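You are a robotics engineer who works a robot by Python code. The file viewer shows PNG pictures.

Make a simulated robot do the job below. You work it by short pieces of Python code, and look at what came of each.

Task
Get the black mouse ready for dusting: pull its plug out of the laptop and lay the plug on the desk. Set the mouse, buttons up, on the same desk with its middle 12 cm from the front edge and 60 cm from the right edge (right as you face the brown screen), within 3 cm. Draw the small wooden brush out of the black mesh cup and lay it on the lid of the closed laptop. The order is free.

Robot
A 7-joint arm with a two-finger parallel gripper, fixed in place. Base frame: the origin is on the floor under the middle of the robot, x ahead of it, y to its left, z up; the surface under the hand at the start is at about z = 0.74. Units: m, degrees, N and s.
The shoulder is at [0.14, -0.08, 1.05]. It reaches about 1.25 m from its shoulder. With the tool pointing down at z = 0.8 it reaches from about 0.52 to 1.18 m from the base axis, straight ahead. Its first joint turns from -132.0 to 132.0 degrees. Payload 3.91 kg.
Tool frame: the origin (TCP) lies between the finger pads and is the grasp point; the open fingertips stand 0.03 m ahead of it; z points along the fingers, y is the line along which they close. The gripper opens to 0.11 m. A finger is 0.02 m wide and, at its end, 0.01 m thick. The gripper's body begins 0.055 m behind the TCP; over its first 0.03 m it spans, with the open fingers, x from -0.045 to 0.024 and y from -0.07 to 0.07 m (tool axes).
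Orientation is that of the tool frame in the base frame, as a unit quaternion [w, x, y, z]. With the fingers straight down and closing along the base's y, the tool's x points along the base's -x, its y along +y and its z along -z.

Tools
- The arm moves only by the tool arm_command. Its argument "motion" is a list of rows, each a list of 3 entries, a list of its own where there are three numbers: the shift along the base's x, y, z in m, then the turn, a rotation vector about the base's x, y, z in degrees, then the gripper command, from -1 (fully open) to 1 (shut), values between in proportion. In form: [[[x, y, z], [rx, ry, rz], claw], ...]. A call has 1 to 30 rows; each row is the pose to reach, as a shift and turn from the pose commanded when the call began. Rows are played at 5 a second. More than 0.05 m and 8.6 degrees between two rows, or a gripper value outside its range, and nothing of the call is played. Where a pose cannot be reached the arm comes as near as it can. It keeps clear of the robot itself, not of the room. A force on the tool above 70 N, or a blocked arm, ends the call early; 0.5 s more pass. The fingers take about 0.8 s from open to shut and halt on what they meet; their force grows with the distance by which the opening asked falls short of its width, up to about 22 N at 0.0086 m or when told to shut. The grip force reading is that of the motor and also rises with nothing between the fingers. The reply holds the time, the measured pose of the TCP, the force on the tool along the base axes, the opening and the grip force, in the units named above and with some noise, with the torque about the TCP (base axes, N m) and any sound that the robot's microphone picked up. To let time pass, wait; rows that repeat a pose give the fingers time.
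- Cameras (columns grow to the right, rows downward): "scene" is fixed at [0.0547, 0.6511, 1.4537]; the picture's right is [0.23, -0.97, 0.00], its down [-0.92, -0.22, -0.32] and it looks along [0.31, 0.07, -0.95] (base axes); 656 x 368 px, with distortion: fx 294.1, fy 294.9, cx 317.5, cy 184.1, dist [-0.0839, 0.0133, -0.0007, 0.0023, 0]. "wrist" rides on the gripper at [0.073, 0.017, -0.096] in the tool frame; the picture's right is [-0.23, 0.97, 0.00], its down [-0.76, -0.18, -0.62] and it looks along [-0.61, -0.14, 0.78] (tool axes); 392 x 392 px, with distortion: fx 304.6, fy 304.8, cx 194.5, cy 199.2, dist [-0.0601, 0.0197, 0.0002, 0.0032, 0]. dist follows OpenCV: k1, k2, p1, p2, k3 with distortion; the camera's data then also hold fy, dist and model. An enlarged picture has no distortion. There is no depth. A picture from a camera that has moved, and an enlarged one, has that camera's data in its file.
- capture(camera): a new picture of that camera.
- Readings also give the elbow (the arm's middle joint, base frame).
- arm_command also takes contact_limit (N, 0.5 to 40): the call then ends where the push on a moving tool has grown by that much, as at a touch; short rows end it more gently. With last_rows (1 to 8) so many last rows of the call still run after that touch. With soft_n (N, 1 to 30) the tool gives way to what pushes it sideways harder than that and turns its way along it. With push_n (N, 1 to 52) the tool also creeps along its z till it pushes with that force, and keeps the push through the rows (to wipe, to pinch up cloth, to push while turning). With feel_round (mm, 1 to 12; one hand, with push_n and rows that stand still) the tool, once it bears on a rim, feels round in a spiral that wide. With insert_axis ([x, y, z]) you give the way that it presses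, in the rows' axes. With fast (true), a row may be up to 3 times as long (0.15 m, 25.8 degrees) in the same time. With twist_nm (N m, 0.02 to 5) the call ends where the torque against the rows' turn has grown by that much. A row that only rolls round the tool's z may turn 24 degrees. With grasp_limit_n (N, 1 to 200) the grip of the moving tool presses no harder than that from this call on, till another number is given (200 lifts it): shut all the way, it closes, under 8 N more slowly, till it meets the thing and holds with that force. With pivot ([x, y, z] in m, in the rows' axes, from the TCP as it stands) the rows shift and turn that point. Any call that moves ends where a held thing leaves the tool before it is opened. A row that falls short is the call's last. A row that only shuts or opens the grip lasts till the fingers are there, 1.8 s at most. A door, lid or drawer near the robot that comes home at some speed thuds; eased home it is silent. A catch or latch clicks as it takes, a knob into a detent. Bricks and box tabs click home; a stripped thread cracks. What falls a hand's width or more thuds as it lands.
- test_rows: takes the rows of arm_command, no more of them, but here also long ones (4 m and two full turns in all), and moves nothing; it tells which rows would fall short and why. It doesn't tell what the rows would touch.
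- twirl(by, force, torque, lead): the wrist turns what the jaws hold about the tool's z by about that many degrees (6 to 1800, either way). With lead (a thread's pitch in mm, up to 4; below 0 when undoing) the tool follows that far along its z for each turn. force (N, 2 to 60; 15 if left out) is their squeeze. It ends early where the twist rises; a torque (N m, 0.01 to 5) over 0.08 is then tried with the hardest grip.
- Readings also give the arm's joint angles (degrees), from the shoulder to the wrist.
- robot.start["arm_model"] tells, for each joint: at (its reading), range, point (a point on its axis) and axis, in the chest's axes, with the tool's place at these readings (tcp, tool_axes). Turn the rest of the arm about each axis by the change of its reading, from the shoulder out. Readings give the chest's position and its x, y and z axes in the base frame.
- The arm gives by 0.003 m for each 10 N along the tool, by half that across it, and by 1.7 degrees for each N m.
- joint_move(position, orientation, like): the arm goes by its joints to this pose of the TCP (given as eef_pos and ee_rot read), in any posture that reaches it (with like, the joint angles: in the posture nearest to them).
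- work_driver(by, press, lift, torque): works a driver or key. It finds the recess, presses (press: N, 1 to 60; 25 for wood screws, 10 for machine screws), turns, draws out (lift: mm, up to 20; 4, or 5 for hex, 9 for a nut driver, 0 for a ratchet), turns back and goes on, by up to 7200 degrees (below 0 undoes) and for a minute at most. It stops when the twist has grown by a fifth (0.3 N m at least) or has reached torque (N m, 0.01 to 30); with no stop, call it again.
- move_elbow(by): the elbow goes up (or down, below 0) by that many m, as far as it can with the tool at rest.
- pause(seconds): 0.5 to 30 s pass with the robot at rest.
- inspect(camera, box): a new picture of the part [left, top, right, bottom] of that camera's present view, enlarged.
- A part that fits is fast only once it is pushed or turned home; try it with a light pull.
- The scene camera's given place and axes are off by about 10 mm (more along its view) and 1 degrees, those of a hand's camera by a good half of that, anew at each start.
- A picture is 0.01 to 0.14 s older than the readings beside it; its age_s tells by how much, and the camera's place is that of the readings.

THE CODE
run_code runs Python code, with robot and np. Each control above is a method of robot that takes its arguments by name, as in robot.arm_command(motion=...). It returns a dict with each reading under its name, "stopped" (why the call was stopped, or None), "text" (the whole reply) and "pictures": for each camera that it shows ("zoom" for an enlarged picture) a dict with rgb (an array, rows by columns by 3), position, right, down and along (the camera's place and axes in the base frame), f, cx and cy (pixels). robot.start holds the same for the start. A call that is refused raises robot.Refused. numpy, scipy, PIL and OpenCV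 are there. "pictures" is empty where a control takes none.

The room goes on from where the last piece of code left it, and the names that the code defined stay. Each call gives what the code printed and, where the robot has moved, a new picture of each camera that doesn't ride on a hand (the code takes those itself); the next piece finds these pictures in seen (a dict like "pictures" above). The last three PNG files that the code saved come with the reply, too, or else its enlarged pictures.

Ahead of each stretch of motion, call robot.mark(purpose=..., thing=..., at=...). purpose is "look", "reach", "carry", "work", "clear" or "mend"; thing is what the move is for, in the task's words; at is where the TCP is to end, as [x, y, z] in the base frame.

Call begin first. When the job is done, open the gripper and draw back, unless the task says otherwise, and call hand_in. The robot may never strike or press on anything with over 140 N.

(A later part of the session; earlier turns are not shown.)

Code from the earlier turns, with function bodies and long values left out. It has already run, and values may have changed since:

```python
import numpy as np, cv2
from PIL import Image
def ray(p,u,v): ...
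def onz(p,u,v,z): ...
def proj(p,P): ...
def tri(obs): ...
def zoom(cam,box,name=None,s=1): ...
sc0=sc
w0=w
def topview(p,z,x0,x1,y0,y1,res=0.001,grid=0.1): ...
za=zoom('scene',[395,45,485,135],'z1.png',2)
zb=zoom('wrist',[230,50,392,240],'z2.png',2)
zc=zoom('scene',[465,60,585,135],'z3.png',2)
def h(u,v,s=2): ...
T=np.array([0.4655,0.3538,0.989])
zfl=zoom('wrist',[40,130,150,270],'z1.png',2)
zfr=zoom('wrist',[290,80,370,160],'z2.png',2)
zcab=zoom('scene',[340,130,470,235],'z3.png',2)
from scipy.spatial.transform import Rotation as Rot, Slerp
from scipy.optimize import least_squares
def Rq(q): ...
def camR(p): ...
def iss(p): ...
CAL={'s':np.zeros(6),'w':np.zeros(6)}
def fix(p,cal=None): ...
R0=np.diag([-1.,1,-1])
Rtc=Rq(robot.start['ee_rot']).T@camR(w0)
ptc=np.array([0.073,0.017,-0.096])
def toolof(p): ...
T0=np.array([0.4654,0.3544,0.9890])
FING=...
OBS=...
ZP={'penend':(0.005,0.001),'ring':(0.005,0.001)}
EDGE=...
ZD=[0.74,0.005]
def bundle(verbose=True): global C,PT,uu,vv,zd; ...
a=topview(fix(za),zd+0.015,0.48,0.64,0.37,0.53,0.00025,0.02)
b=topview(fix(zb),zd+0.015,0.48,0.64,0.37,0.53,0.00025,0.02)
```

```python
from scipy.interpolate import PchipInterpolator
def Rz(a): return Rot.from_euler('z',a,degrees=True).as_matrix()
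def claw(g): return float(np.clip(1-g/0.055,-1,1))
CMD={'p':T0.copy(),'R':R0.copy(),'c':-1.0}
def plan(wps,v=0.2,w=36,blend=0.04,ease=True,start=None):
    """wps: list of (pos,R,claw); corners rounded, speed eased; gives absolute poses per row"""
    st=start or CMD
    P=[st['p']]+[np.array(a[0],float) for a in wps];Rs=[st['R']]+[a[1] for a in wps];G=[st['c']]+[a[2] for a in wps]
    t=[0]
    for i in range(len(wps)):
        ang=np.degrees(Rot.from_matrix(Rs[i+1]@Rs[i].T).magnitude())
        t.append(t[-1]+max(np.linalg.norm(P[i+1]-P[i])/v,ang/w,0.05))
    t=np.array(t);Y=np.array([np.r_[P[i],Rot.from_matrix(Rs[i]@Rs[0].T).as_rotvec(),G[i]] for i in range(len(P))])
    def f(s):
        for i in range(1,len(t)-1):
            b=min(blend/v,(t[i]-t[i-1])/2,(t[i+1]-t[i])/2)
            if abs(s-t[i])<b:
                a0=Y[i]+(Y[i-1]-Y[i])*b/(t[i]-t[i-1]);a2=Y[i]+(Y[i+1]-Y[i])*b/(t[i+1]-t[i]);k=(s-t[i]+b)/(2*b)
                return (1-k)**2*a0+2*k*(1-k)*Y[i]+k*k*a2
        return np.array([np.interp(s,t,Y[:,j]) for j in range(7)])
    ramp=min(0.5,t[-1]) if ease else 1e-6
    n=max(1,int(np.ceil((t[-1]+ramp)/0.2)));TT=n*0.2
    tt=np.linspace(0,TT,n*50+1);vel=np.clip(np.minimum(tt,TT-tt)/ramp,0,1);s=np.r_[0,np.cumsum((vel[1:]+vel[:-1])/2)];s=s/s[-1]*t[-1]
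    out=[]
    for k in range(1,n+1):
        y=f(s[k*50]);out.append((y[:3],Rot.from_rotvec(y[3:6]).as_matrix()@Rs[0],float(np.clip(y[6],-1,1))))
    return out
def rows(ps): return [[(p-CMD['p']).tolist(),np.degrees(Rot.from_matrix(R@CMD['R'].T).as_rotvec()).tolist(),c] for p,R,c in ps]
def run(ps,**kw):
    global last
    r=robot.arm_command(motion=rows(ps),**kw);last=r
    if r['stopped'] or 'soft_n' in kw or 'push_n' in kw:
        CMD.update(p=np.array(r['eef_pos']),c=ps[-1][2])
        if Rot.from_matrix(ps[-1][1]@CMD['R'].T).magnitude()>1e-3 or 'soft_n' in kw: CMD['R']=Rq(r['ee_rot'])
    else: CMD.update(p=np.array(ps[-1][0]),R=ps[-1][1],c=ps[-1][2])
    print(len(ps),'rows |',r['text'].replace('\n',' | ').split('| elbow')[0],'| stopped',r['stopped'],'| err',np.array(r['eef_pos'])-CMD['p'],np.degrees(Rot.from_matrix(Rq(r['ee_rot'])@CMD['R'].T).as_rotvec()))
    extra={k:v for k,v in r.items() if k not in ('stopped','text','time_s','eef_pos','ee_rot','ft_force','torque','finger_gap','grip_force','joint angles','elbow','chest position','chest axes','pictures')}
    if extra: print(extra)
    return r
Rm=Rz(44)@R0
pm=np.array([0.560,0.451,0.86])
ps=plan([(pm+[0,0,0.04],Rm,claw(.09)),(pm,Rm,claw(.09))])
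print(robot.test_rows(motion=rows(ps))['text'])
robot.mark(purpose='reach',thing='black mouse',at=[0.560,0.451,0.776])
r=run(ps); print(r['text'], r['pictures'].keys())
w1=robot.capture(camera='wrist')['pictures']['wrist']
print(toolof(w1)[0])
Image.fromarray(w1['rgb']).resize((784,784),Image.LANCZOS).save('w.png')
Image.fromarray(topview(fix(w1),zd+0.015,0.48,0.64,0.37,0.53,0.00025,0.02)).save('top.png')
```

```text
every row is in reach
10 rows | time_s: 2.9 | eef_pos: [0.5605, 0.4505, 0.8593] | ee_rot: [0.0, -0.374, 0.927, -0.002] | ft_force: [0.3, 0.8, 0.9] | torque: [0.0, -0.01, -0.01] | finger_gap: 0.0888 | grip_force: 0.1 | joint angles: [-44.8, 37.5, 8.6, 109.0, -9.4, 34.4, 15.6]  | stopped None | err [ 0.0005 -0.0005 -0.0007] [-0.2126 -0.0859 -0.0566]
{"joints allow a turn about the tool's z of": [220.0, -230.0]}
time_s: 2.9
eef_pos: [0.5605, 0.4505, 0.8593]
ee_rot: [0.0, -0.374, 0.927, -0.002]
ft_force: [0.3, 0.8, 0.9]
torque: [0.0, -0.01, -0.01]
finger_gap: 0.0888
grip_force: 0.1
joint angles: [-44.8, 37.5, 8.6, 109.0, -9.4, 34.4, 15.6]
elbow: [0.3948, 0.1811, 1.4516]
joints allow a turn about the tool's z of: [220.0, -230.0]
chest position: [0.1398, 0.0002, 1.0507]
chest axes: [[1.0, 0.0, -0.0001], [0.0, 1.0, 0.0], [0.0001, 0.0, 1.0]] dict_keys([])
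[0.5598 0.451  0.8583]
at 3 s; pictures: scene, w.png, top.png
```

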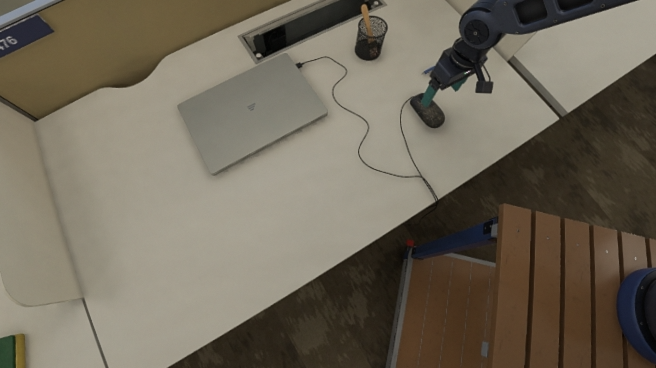

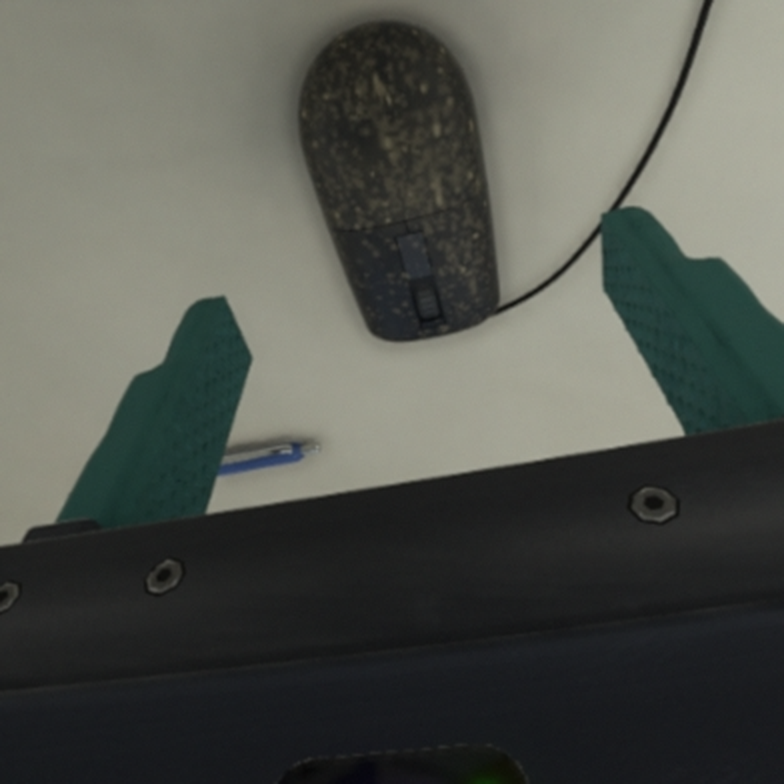

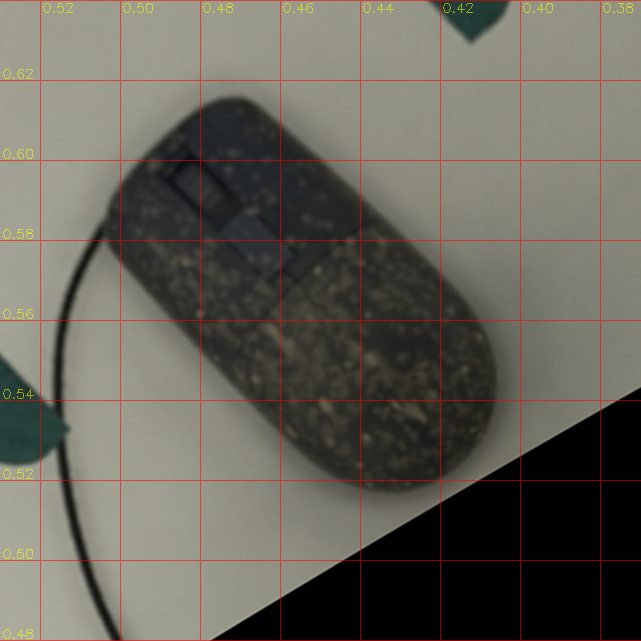

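```python
z1a=zoom('wrist',[130,20,280,170],'z1.png',2)
z1b=zoom('wrist',[90,135,200,245],'z2.png',2)
z1c=zoom('scene',[455,20,605,130],'z3.png',2)
```

```text
at 3 s; pictures: z1.png, z2.png, z3.png
```

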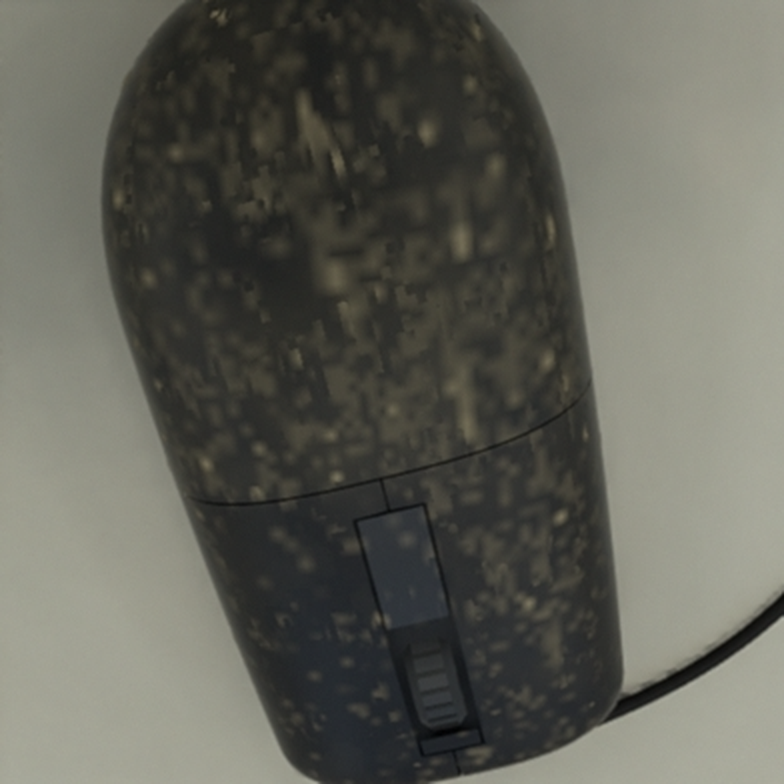

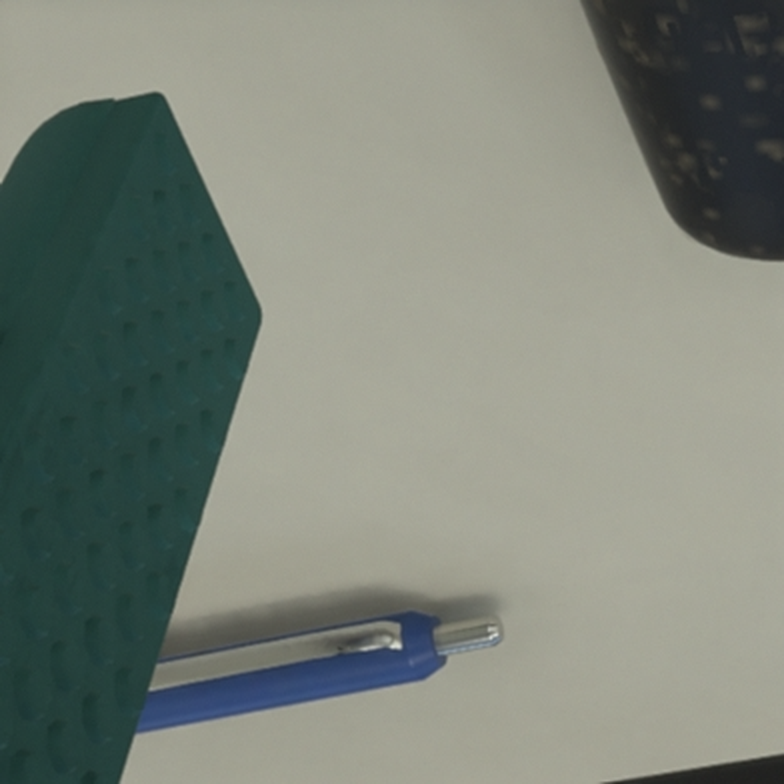

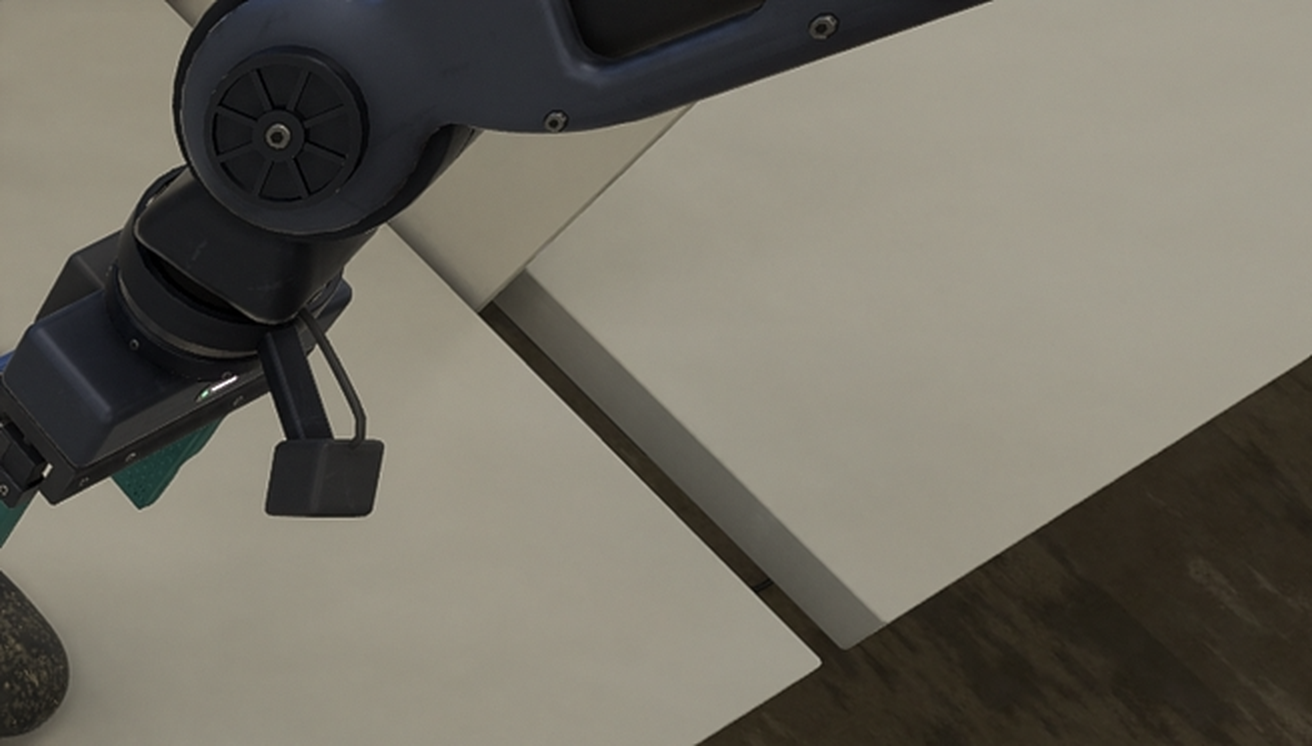

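```python
ptc=np.array([0.073,0.0175,-0.0953])
OBS['penend'].append((z1b,*h(502,631)))
OBS['dpi'].append((z1a,*h(404,569)))
OBS['spot'].append((z1a,*h(318,135)))
OBS['dc1']=[(z1a,*h(355,520)),(zfr,*h(139,496)),(za,*h(573,503))]
OBS['dc2']=[(z1a,*h(425,504)),(zfr,*h(195,434)),(za,*h(555,514))]
EDGE['right']+=[(z1c,*h(479,313)),(z1c,*h(823,663))]
bundle()
print('target',C+0.6*uu+0.12*vv)
def desk(P): return np.array([(P-C)@uu,(P-C)@vv,P[2]-zd])
for q in [(390,0),(322,160),(360,235),(430,280),(630,332),(768,335),(875,500),(625,0),(690,200)]:
    print(q,desk(onz(fix(zcab),*h(*q),zd+.0015)))
print('mouse',desk(np.array([.5635,.4535,zd])))
Image.fromarray(topview(fix(w1),zd+0.015,0.48,0.64,0.37,0.53,0.00025,0.02)).save('top.png')
```

```text
cost 13.808111972406618 
scene [ 0.0054  0.0001 -0.0013] [-0.3692 -0.1053 -1.0413] 
wrist [-0.0067  0.0073 -0.0015] [0.3066 0.2375 0.085 ] 
zd,fw,fl,C [0.7397 0.0097 0.0301 0.6535 0.0602] 45.17196949308144 sd [0.0031 0.0002 0.001  0.0028 0.0026 0.004 ]
penend [0.6904 0.4832 0.7446] [0.0023 0.0011 0.0031]
ring [0.7334 0.4403 0.7448] [0.0027 0.0011 0.0032]
dpi [0.5732 0.4615 0.7712] [0.0012 0.0008 0.0027]
spot [0.5364 0.4266 0.7666] [0.0009 0.0006 0.0026]
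dc1 [0.5707 0.4524 0.7717] [0.0012 0.0007 0.0027]
dc2 [0.5635 0.4584 0.7734] [0.0011 0.0008 0.0026]
[('front', np.float64(3.1))]
target [0.3126 0.5683 0.7397]
(390, 0) [0.5138 0.257  0.0015]
(322, 160) [0.5744 0.2136 0.0015]
(360, 235) [0.5791 0.1806 0.0015]
(430, 280) [0.5668 0.1521 0.0015]
(630, 332) [0.5149 0.0969 0.0015]
(768, 335) [0.4717 0.0697 0.0015]
(875, 500) [ 0.4771 -0.0007  0.0015]
(625, 0) [0.4348 0.2097 0.0015]
(690, 200) [0.4639 0.1282 0.0015]
mouse [0.3411 0.2155 0.    ]
at 3 s; pictures: top.png
```

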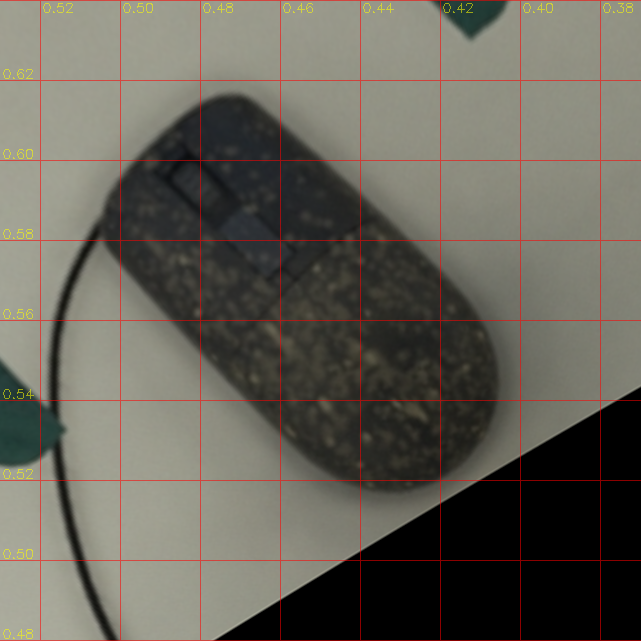

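```python
am=np.array([np.cos(np.radians(44)),np.sin(np.radians(44)),0])
gm=np.array([0.5645,0.4535,0.7755])-0.008*am
robot.mark(purpose='reach',thing='black mouse',at=gm.tolist())
ps=plan([(gm,Rm,claw(.09))],v=0.12)+[(gm,Rm,1.0)]
r=run(ps,grasp_limit_n=14)
w2=robot.capture(camera='wrist')['pictures']['wrist']
print(toolof(w2)[0])
Image.fromarray(w2['rgb']).resize((784,784),Image.LANCZOS).save('w.png')
z2c=zoom('scene',[395,60,485,140],'z3.png',2)
```

```text
8 rows | time_s: 6.3 | eef_pos: [0.5593, 0.4476, 0.775] | ee_rot: [-0.001, -0.374, 0.927, -0.002] | ft_force: [-0.2, 0.4, -0.3] | torque: [-0.03, 0.03, 0.01] | finger_gap: 0.0588 | grip_force: 13.2 | joint angles: [-46.1, 44.6, 6.9, 108.8, -10.7, 27.4, 16.7]  | stopped None | err [ 0.0006 -0.0003 -0.0005] [-0.2555  0.0204 -0.0566]
{"joints allow a turn about the tool's z of": [220.0, -230.0]}
[0.5594 0.4486 0.7744]
at 6 s; pictures: scene, w.png, z3.png
```

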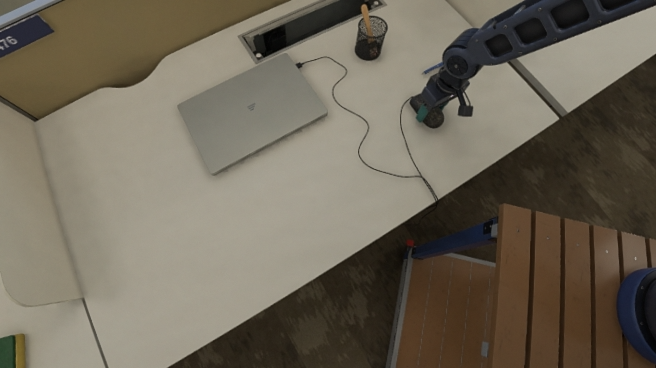

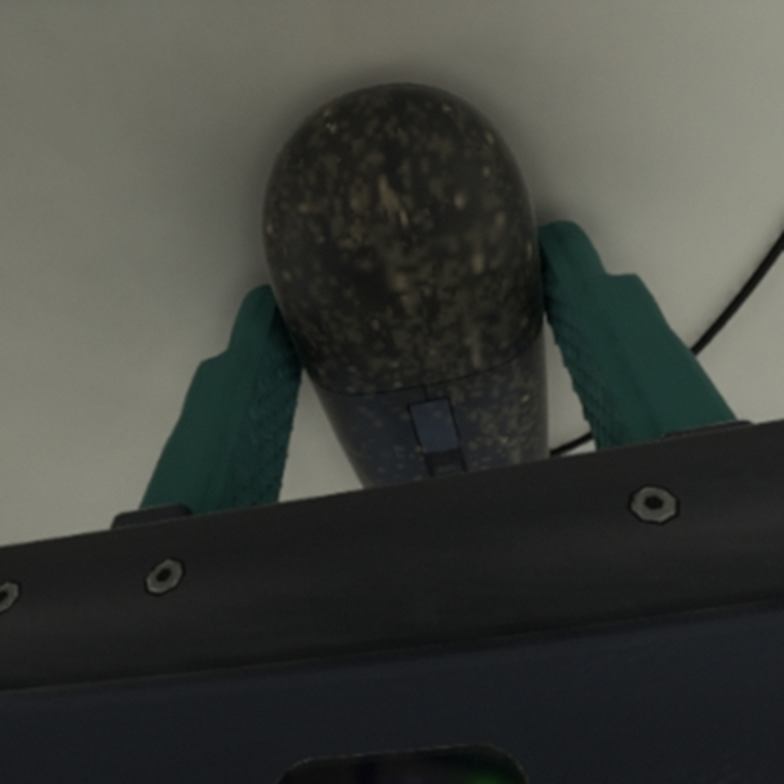

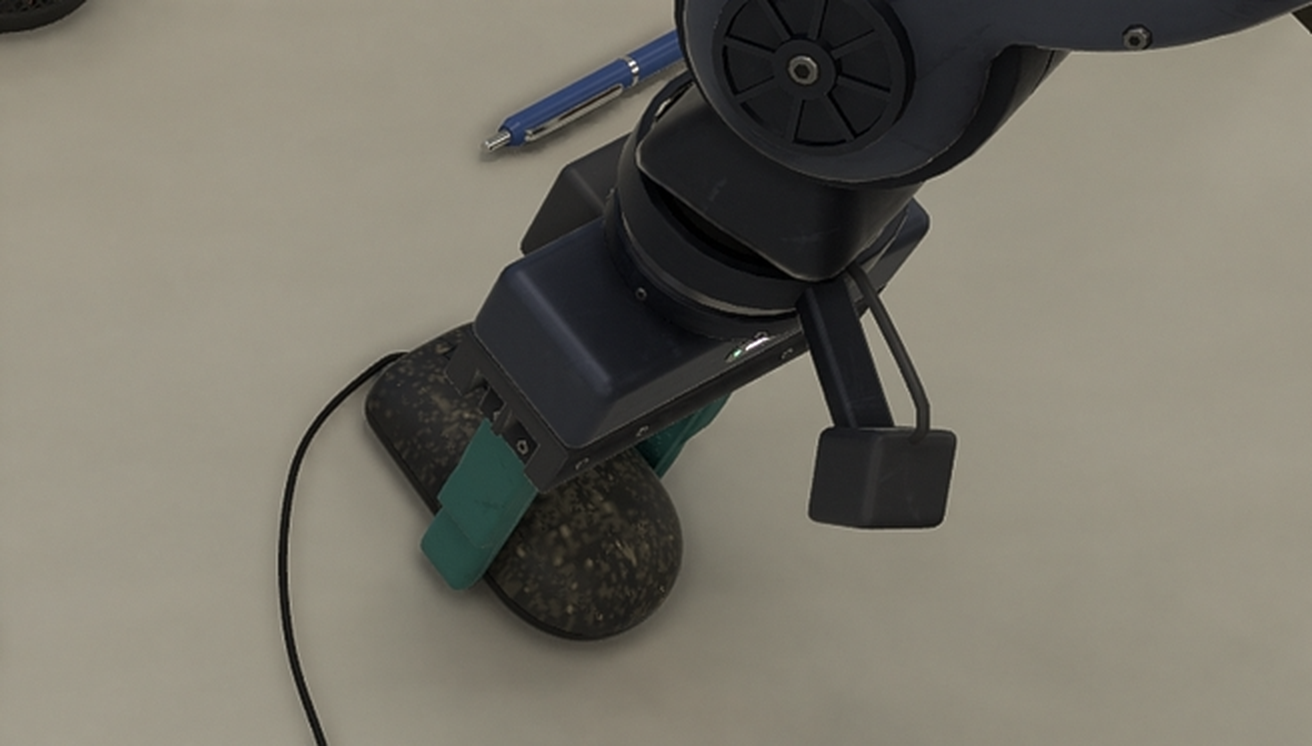

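```python
def D(u,v,z): return C+u*uu+v*vv+np.array([0,0,z-C[2]])
Rm2=Rz(58)@R0; am2=np.array([np.cos(np.radians(58)),np.sin(np.radians(58)),0])
tm=D(0.604,0.118,0.7755)-0.008*am2
ps=plan([(gm+[0,0,0.05],Rm,1.0),(D(0.585,0.19,0.8255),Rz(56)@R0,1.0),(tm+[0,0,0.018],Rm2,1.0)],v=0.15,blend=0.05)
print(robot.test_rows(motion=rows(ps))['text'])
robot.mark(purpose='carry',thing='black mouse',at=tm.tolist())
r=run(ps)
w3=robot.capture(camera='wrist')['pictures']['wrist']
Image.fromarray(w3['rgb']).resize((784,784),Image.LANCZOS).save('w.png')
z3c=zoom('scene',[320,110,470,230],'z3.png',2)
```

```text
every row is in reach
16 rows | time_s: 9.9 | eef_pos: [0.3031, 0.5628, 0.7928] | ee_rot: [0.0, -0.482, 0.876, -0.001] | ft_force: [0.5, 0.3, -1.1] | torque: [0.02, -0.01, 0.0] | finger_gap: 0.0588 | grip_force: 13.0 | joint angles: [-68.6, 42.5, 8.9, 110.6, -13.0, 28.0, 29.0]  | stopped None | err [-0.001  -0.0001 -0.0007] [-0.1002 -0.0556 -0.3583]
{"joints allow a turn about the tool's z of": [210.0, -240.0]}
at 10 s; pictures: scene, w.png, z3.png
```

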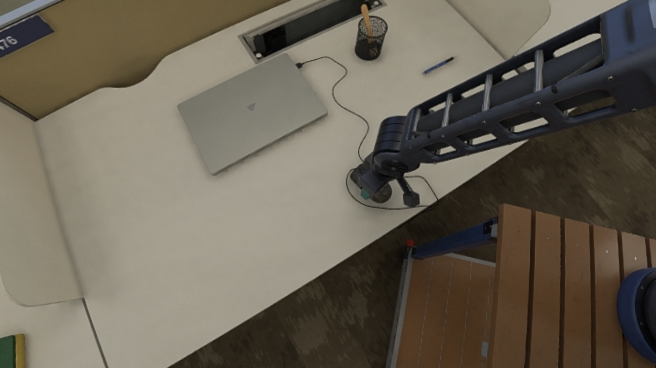

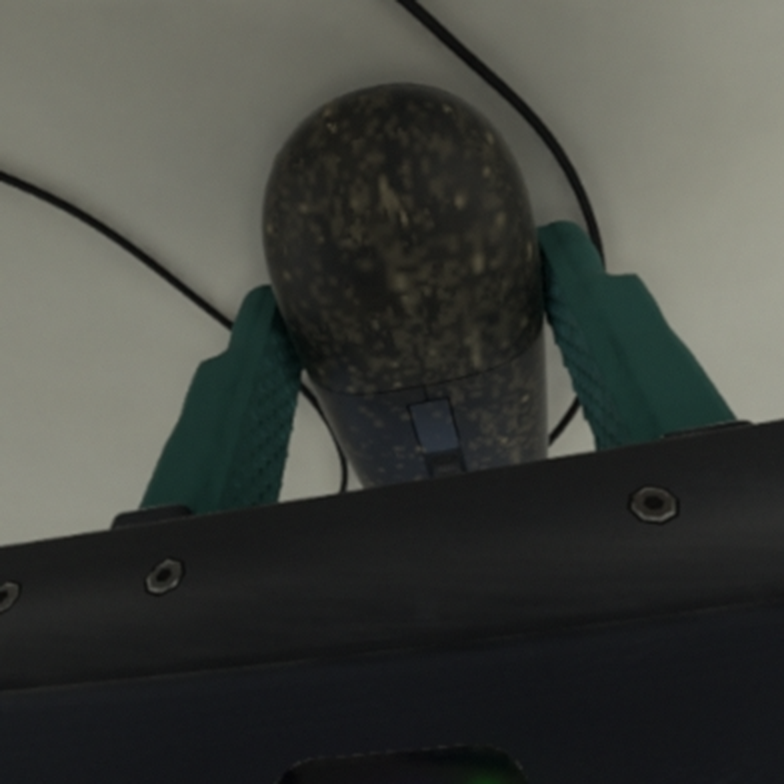

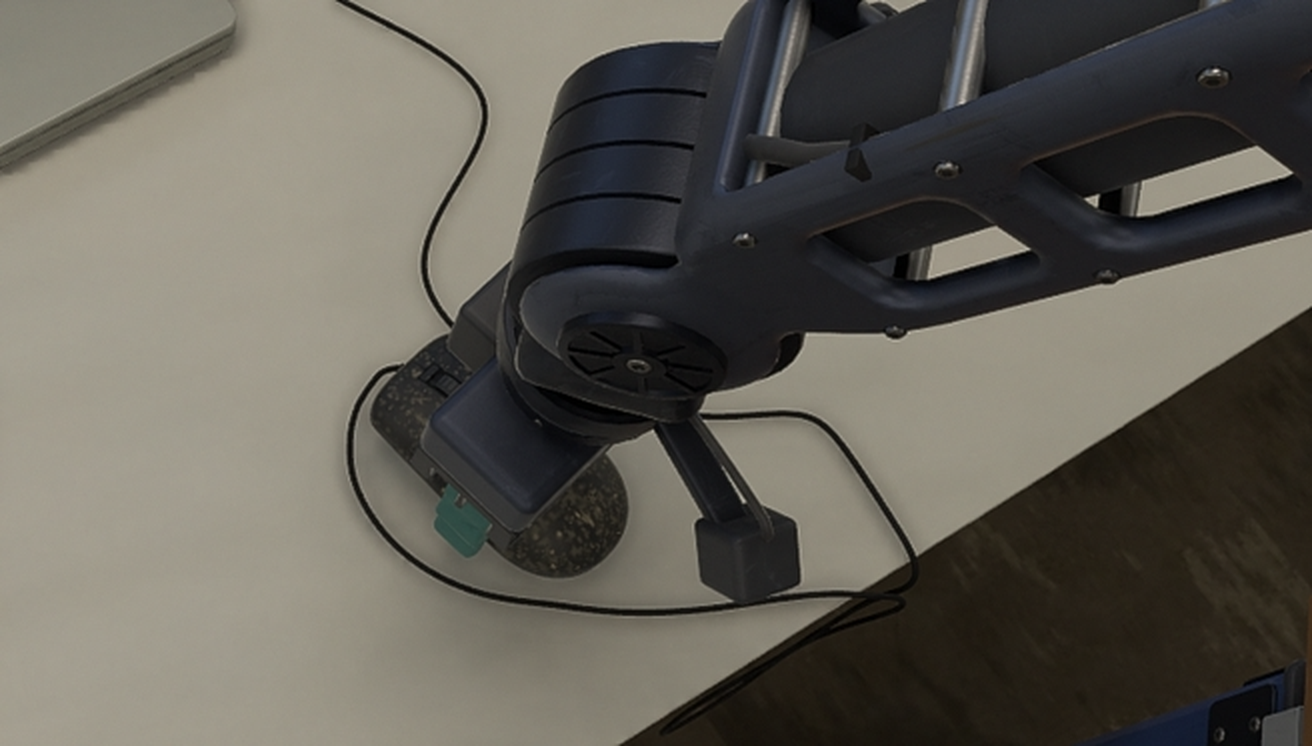

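```python
def draw(im,pts,x1,y1,res,col=(0,255,0)):
    q=np.array([[(y1-p[1])/res,(x1-p[0])/res] for p in pts]).astype(np.int32); cv2.polylines(im,[q],True,col,1); return im
bm=np.array([-am2[1],am2[0],0]);cm=tm+0.008*am2
out=[cm+0.055*am2+0.027*bm,cm-0.025*am2+0.03*bm]+[cm-0.025*am2+0.03*(np.cos(a)*bm-np.sin(a)*am2) for a in np.linspace(0,np.pi,12)]+[cm+0.055*am2-0.027*bm]
ims=[draw(topview(fix(p),zd+0.0015,0.2,0.44,0.44,0.68,0.0004,0.02),out,0.44,0.68,0.0004) for p in (w3,z3c)]
Image.fromarray(np.hstack(ims)).save('top.png')
```

```text
at 10 s; pictures: top.png
```

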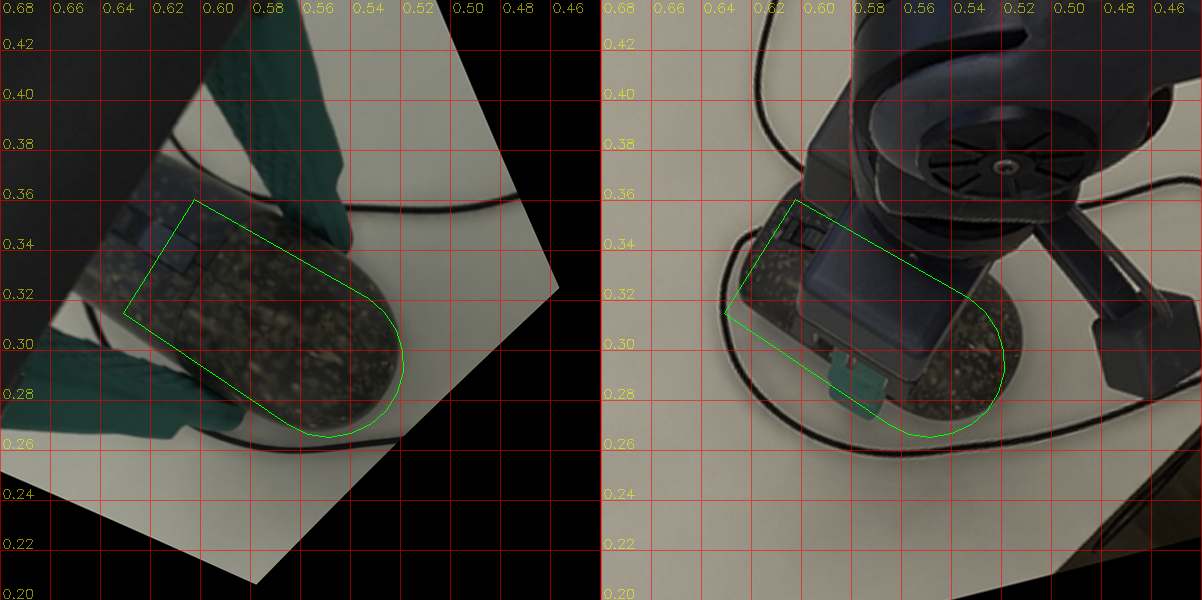

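```python
tm2=tm+np.array([0.002,0.0,-0.0007])
robot.mark(purpose='carry',thing='black mouse',at=tm2.tolist())
r=run([(tm2+[0,0,dz],Rm2,1.0) for dz in (0.012,0.006,0.002,0.0)],contact_limit=3)
zl=zoom('scene',[170,45,340,185],'z1.png',2)
z4c=zoom('scene',[330,150,420,215],'z3.png',2)
zplug2=zoom('scene',[283,52,319,76],'z2.png',2)
```

```text
4 rows | time_s: 11.4 | eef_pos: [0.3056, 0.5618, 0.7735] | ee_rot: [-0.001, -0.482, 0.876, -0.001] | ft_force: [-0.3, 0.2, -1.1] | torque: [-0.02, -0.01, -0.01] | finger_gap: 0.0588 | grip_force: 13.0 | joint angles: [-68.8, 44.2, 8.5, 110.3, -13.3, 26.6, 29.1]  | stopped None | err [-0.0005 -0.0011 -0.0013] [-0.1558  0.0447 -0.3583]
{"joints allow a turn about the tool's z of": [210.0, -240.0]}
at 11 s; pictures: scene, z1.png, z3.png, z2.png
```

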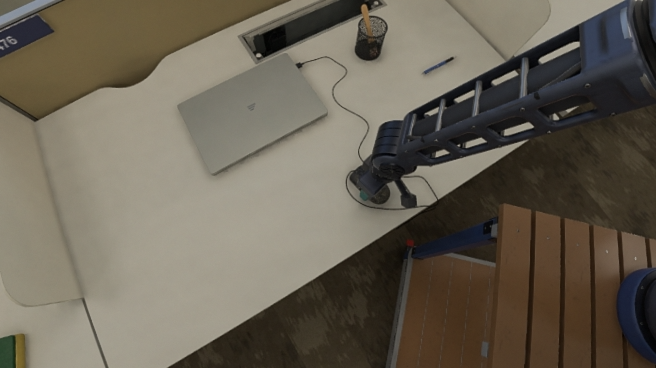

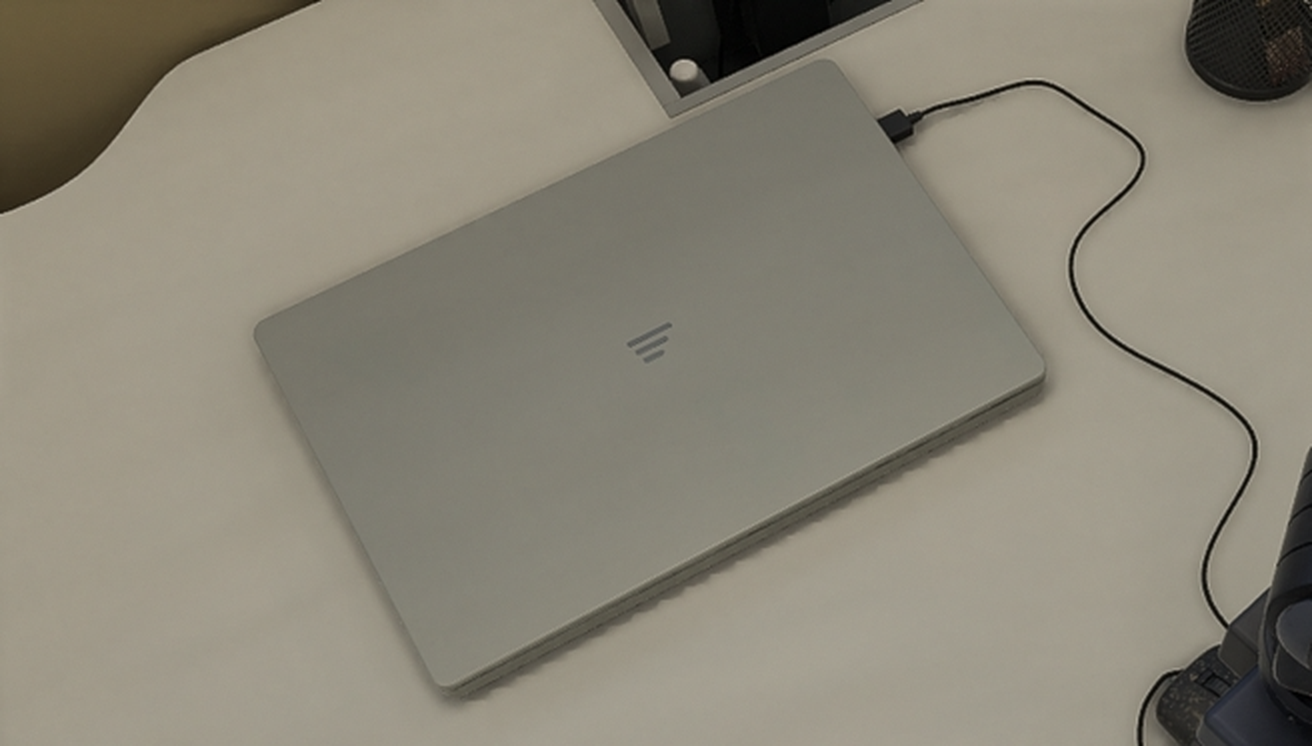

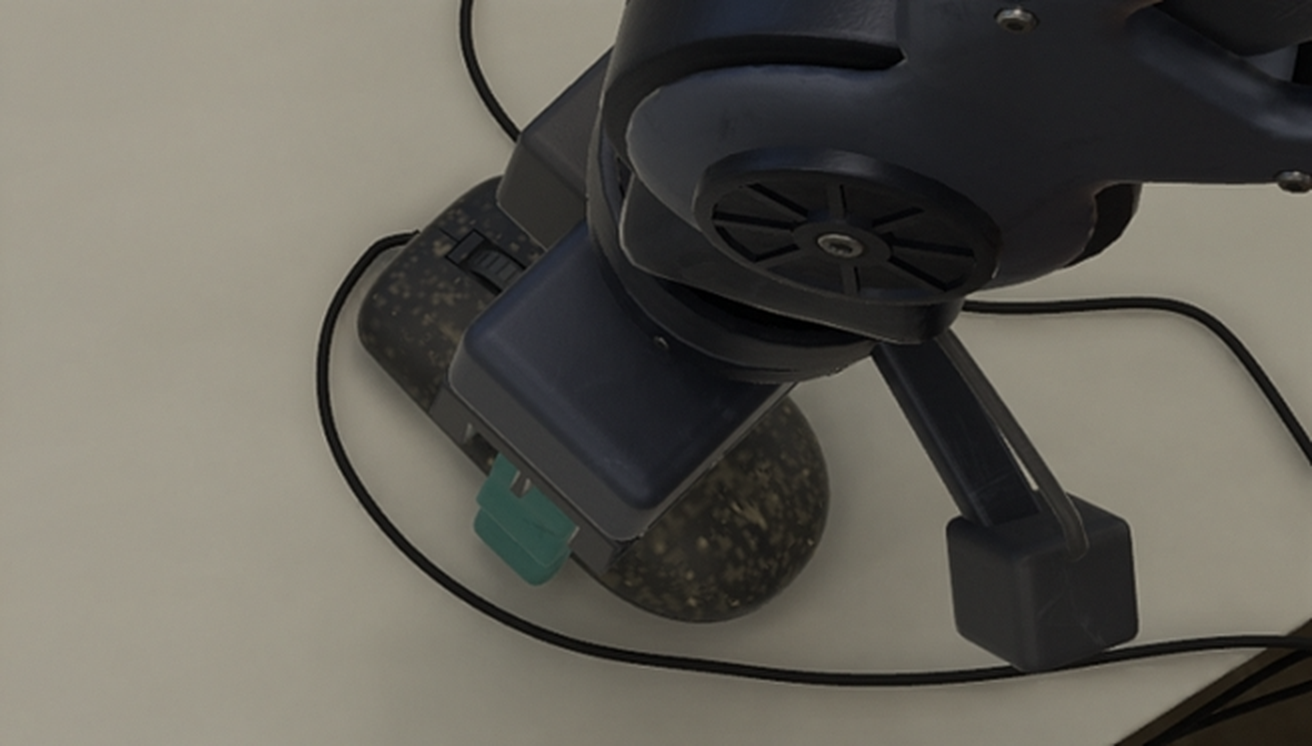

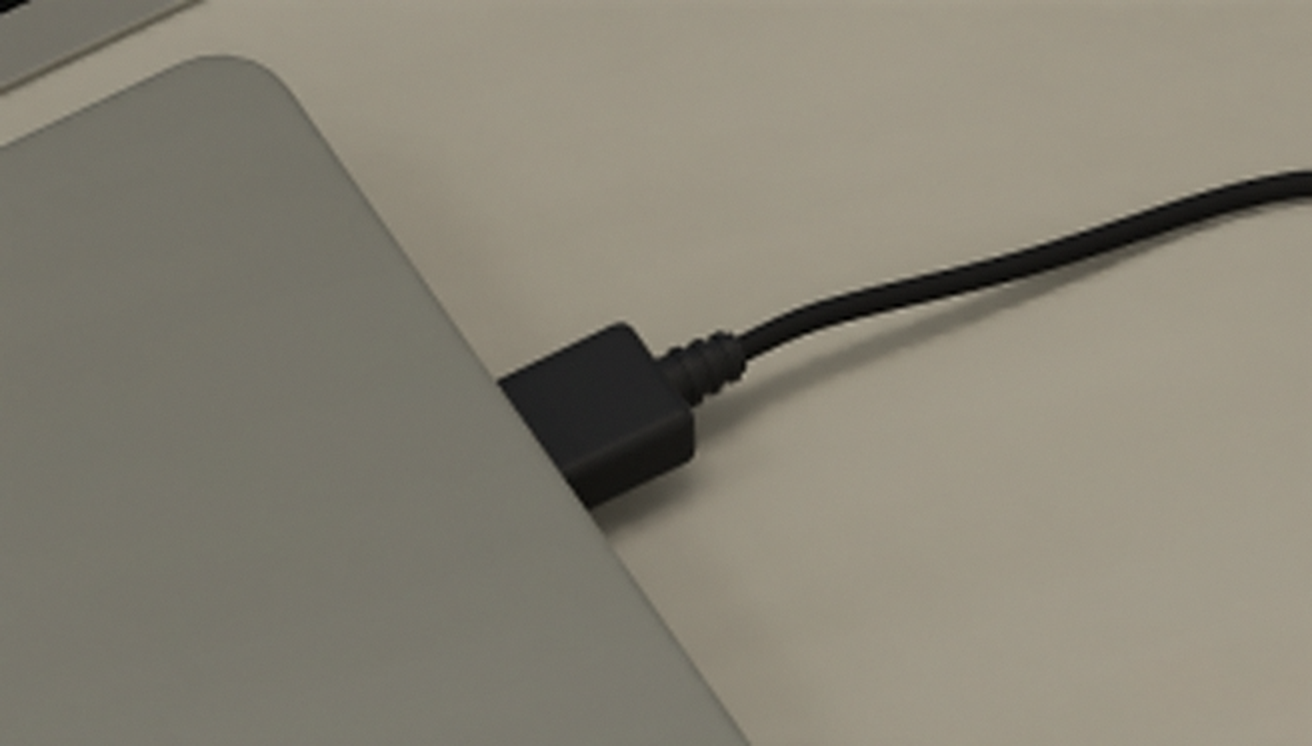

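```python
r=run([(tm2+[0,0,dz],Rm2,1.0) for dz in (-0.0008,-0.0016,-0.0024)],contact_limit=2.5)
fz=fix(zl)
for zz in (0.757,0.762):
    print(zz,[onz(fz,*h(*q),zz) for q in [(838,66),(1043,362),(1038,377),(452,687),(431,678),(255,339),(262,322),(817,60),(650,342)]])
fz=fix(zplug2)
print([onz(fz,*h(*q),0.76) for q in [(300,108),(750,745)]])
print([onz(fz,*h(*q),0.754) for q in [(497,382),(626,320),(690,408),(566,472)]])
```

```text
3 rows | time_s: 12.4 | eef_pos: [0.3056, 0.5618, 0.7734] | ee_rot: [-0.001, -0.482, 0.876, -0.001] | ft_force: [0.4, -1.1, 1.0] | torque: [-0.01, 0.04, 0.01] | finger_gap: 0.0588 | grip_force: 13.1 | joint angles: [-68.8, 44.2, 8.5, 110.3, -13.2, 26.6, 29.1]  | stopped stopped in row 2: the force on the tool changed by as much as was asked; the commanded pose now lies on the row's line, as far along as the tool got | err [0. 0. 0.] [-0.1558  0.0447 -0.3583]
{"joints allow a turn about the tool's z of": [210.0, -240.0], 'stopped in row 2': "the force on the tool changed by as much as was asked; the commanded pose now lies on the row's line, as far along as the tool got"}
0.757 [array([0.6497, 0.8842, 0.757 ]), array([0.4901, 0.7253, 0.757 ]), array([0.4806, 0.7258, 0.757 ]), array([0.2398, 0.9643, 0.757 ]), array([0.2417, 0.976 , 0.757 ]), array([0.4001, 1.1356, 0.757 ]), array([0.4108, 1.1361, 0.757 ]), array([0.6508, 0.897 , 0.757 ]), array([0.4503, 0.9313, 0.757 ])]
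0.762 [array([0.6454, 0.8825, 0.762 ]), array([0.487 , 0.7248, 0.762 ]), array([0.4776, 0.7252, 0.762 ]), array([0.2385, 0.962 , 0.762 ]), array([0.2404, 0.9736, 0.762 ]), array([0.3976, 1.1321, 0.762 ]), array([0.4082, 1.1326, 0.762 ]), array([0.6465, 0.8952, 0.762 ]), array([0.4474, 0.9292, 0.762 ])]
[array([0.6453, 0.8818, 0.76  ]), array([0.5786, 0.8142, 0.76  ])]
[array([0.6211, 0.8537, 0.754 ]), array([0.6322, 0.8425, 0.754 ]), array([0.6229, 0.8329, 0.754 ]), array([0.6117, 0.8435, 0.754 ])]
at 12 s; pictures: scene
```

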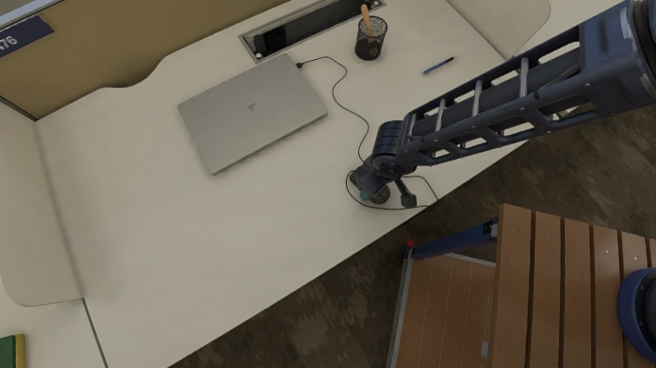

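```python
CMD['p']=tm2+np.array([0,0,-0.0014])
Rp=Rz(135.2)@R0
pp=np.array([0.6235,0.8415,0.825])
robot.mark(purpose='clear',thing='black mouse',at=(tm2+[0,0,0.07]).tolist())
r=run([(CMD['p'].copy(),Rm2,claw(0.078))],grasp_limit_n=200)
ps=plan([(tm2+[0,0,0.085],Rm2,claw(0.078)),(pp+[0,0,0.04],Rp,claw(0.04)),(pp,Rp,claw(0.04))],v=0.2,blend=0.035)
print(robot.test_rows(motion=rows(ps))['text'])
robot.mark(purpose='reach',thing='plug of the black mouse',at=[0.6235,0.8415,0.773])
r=run(ps)
w5=robot.capture(camera='wrist')['pictures']['wrist']
print(toolof(w5)[0])
Image.fromarray(w5['rgb']).resize((784,784),Image.LANCZOS).save('w.png')
q=proj(fix(w5),[0.622,0.843,0.752])[0]
z5a=zoom('wrist',[int(q[0]-45),int(q[1]-45),int(q[0]+45),int(q[1]+45)],'z1.png',2)
z5c=zoom('scene',[330,150,450,225],'z3.png',2)
```

```text
1 rows | time_s: 12.9 | eef_pos: [0.3057, 0.5619, 0.7732] | ee_rot: [-0.001, -0.482, 0.876, -0.001] | ft_force: [-0.3, 0.6, 0.9] | mean force: [-0.28, -0.22, 0.62] | torque: [0.01, 0.0, 0.0] | finger_gap: 0.0778 | grip_force: 0.0 | joint angles: [-68.8, 44.2, 8.5, 110.3, -13.2, 26.6, 29.1]  | stopped None | err [-0.0004 -0.001  -0.0002] [-0.1558  0.0447 -0.3583]
{'mean force': [-0.28, -0.22, 0.62], "joints allow a turn about the tool's z of": [210.0, -240.0]}
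every row is in reach
17 rows | time_s: 17.0 | eef_pos: [0.623, 0.8419, 0.8268] | ee_rot: [-0.002, 0.924, -0.382, 0.0] | ft_force: [1.2, -0.2, -1.0] | torque: [0.02, 0.02, 0.0] | finger_gap: 0.0397 | grip_force: 0.0 | joint angles: [-57.9, 82.5, 27.7, 20.1, -27.9, 79.5, -68.0]  | stopped None | err [-0.0005  0.0004  0.0018] [ 0.2119 -0.0873 -0.1224]
{"joints allow a turn about the tool's z of": [240.0, -100.0]}
[0.6213 0.8423 0.8262]
at 17 s; pictures: scene, w.png, z1.png, z3.png
```

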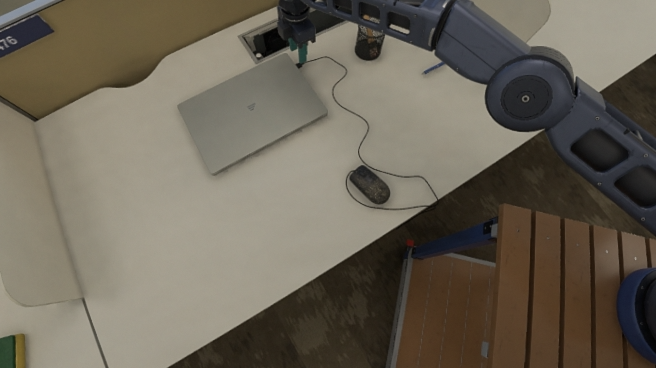

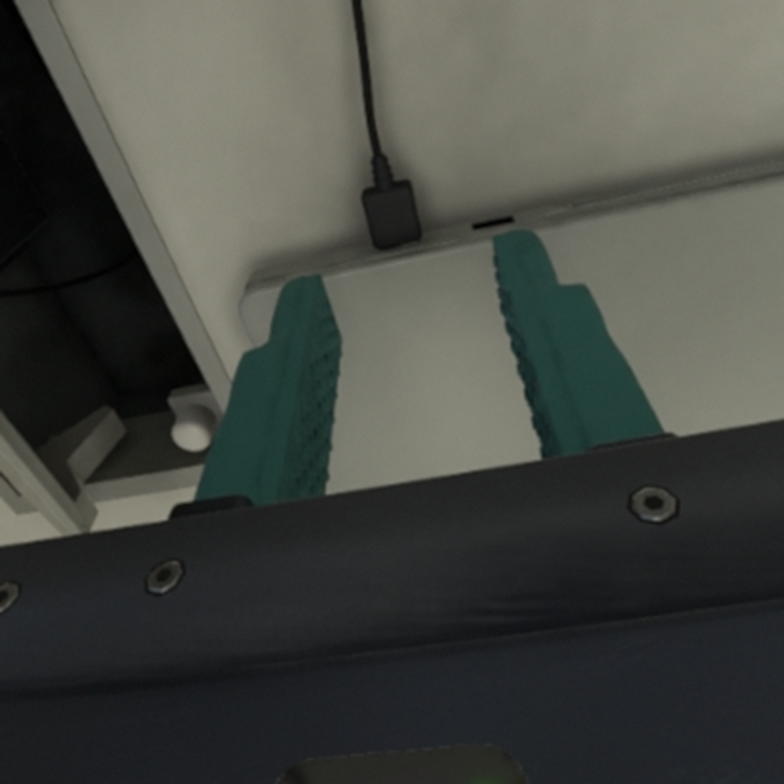

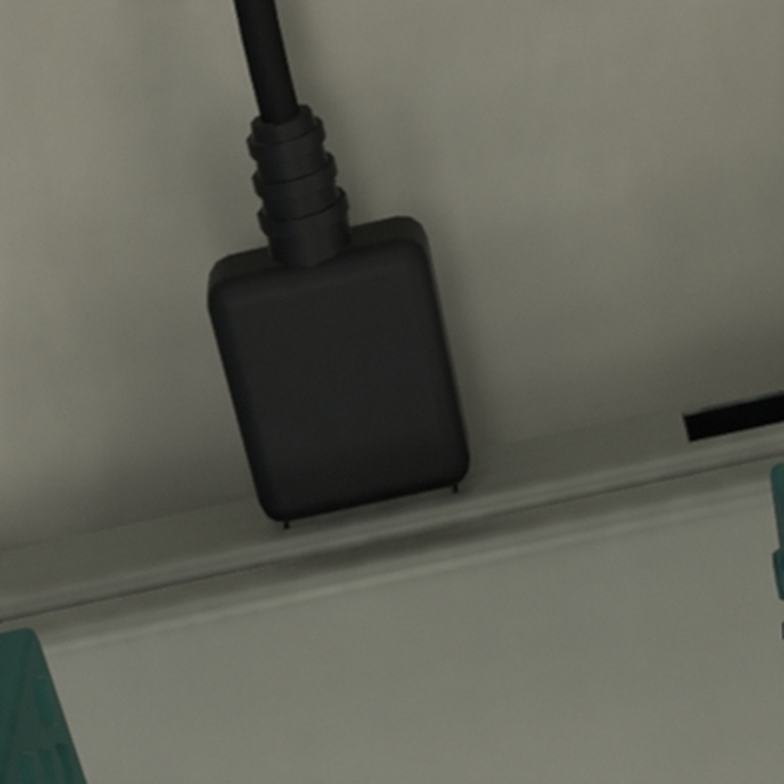

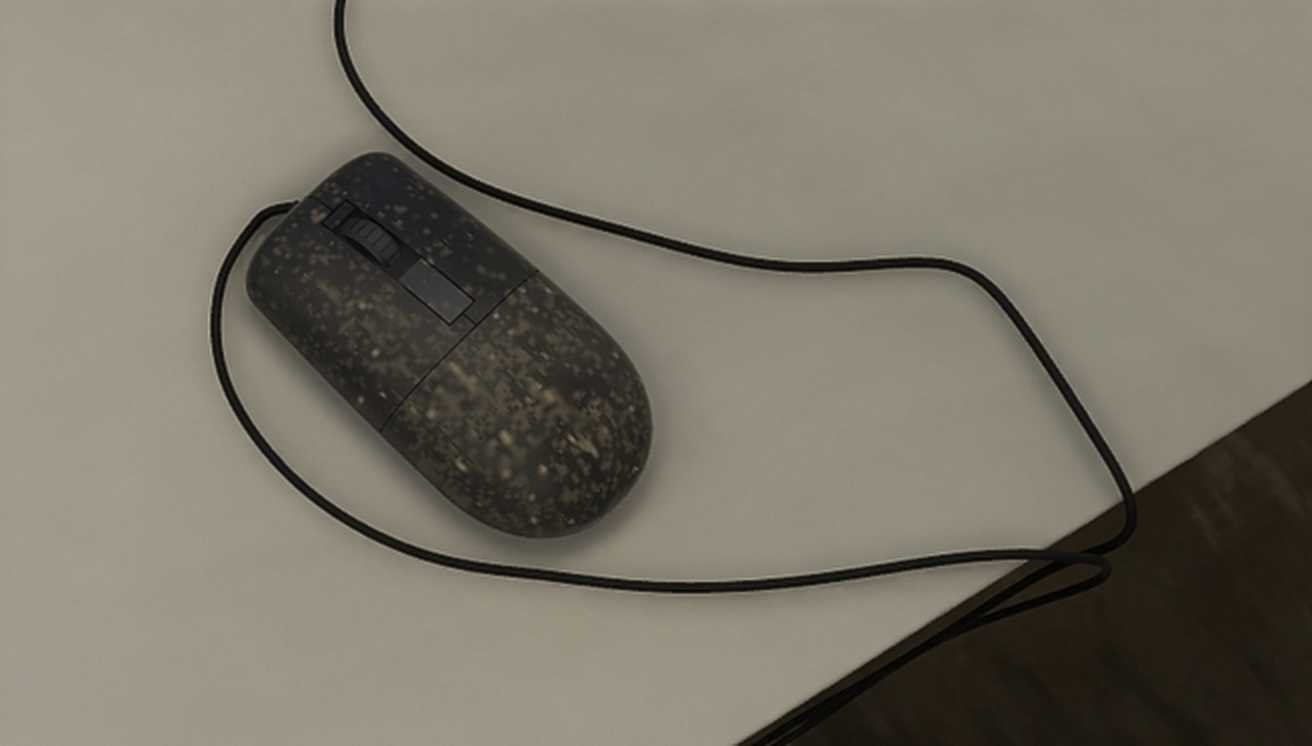

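```python
z5b=zoom('wrist',[50,110,190,250],'z1.png',2)
z5d=zoom('scene',[238,30,318,76],'z2.png',2)
z5e=zoom('scene',[280,42,328,74],'z3.png',2)
```

```text
at 17 s; pictures: z1.png, z2.png, z3.png
```

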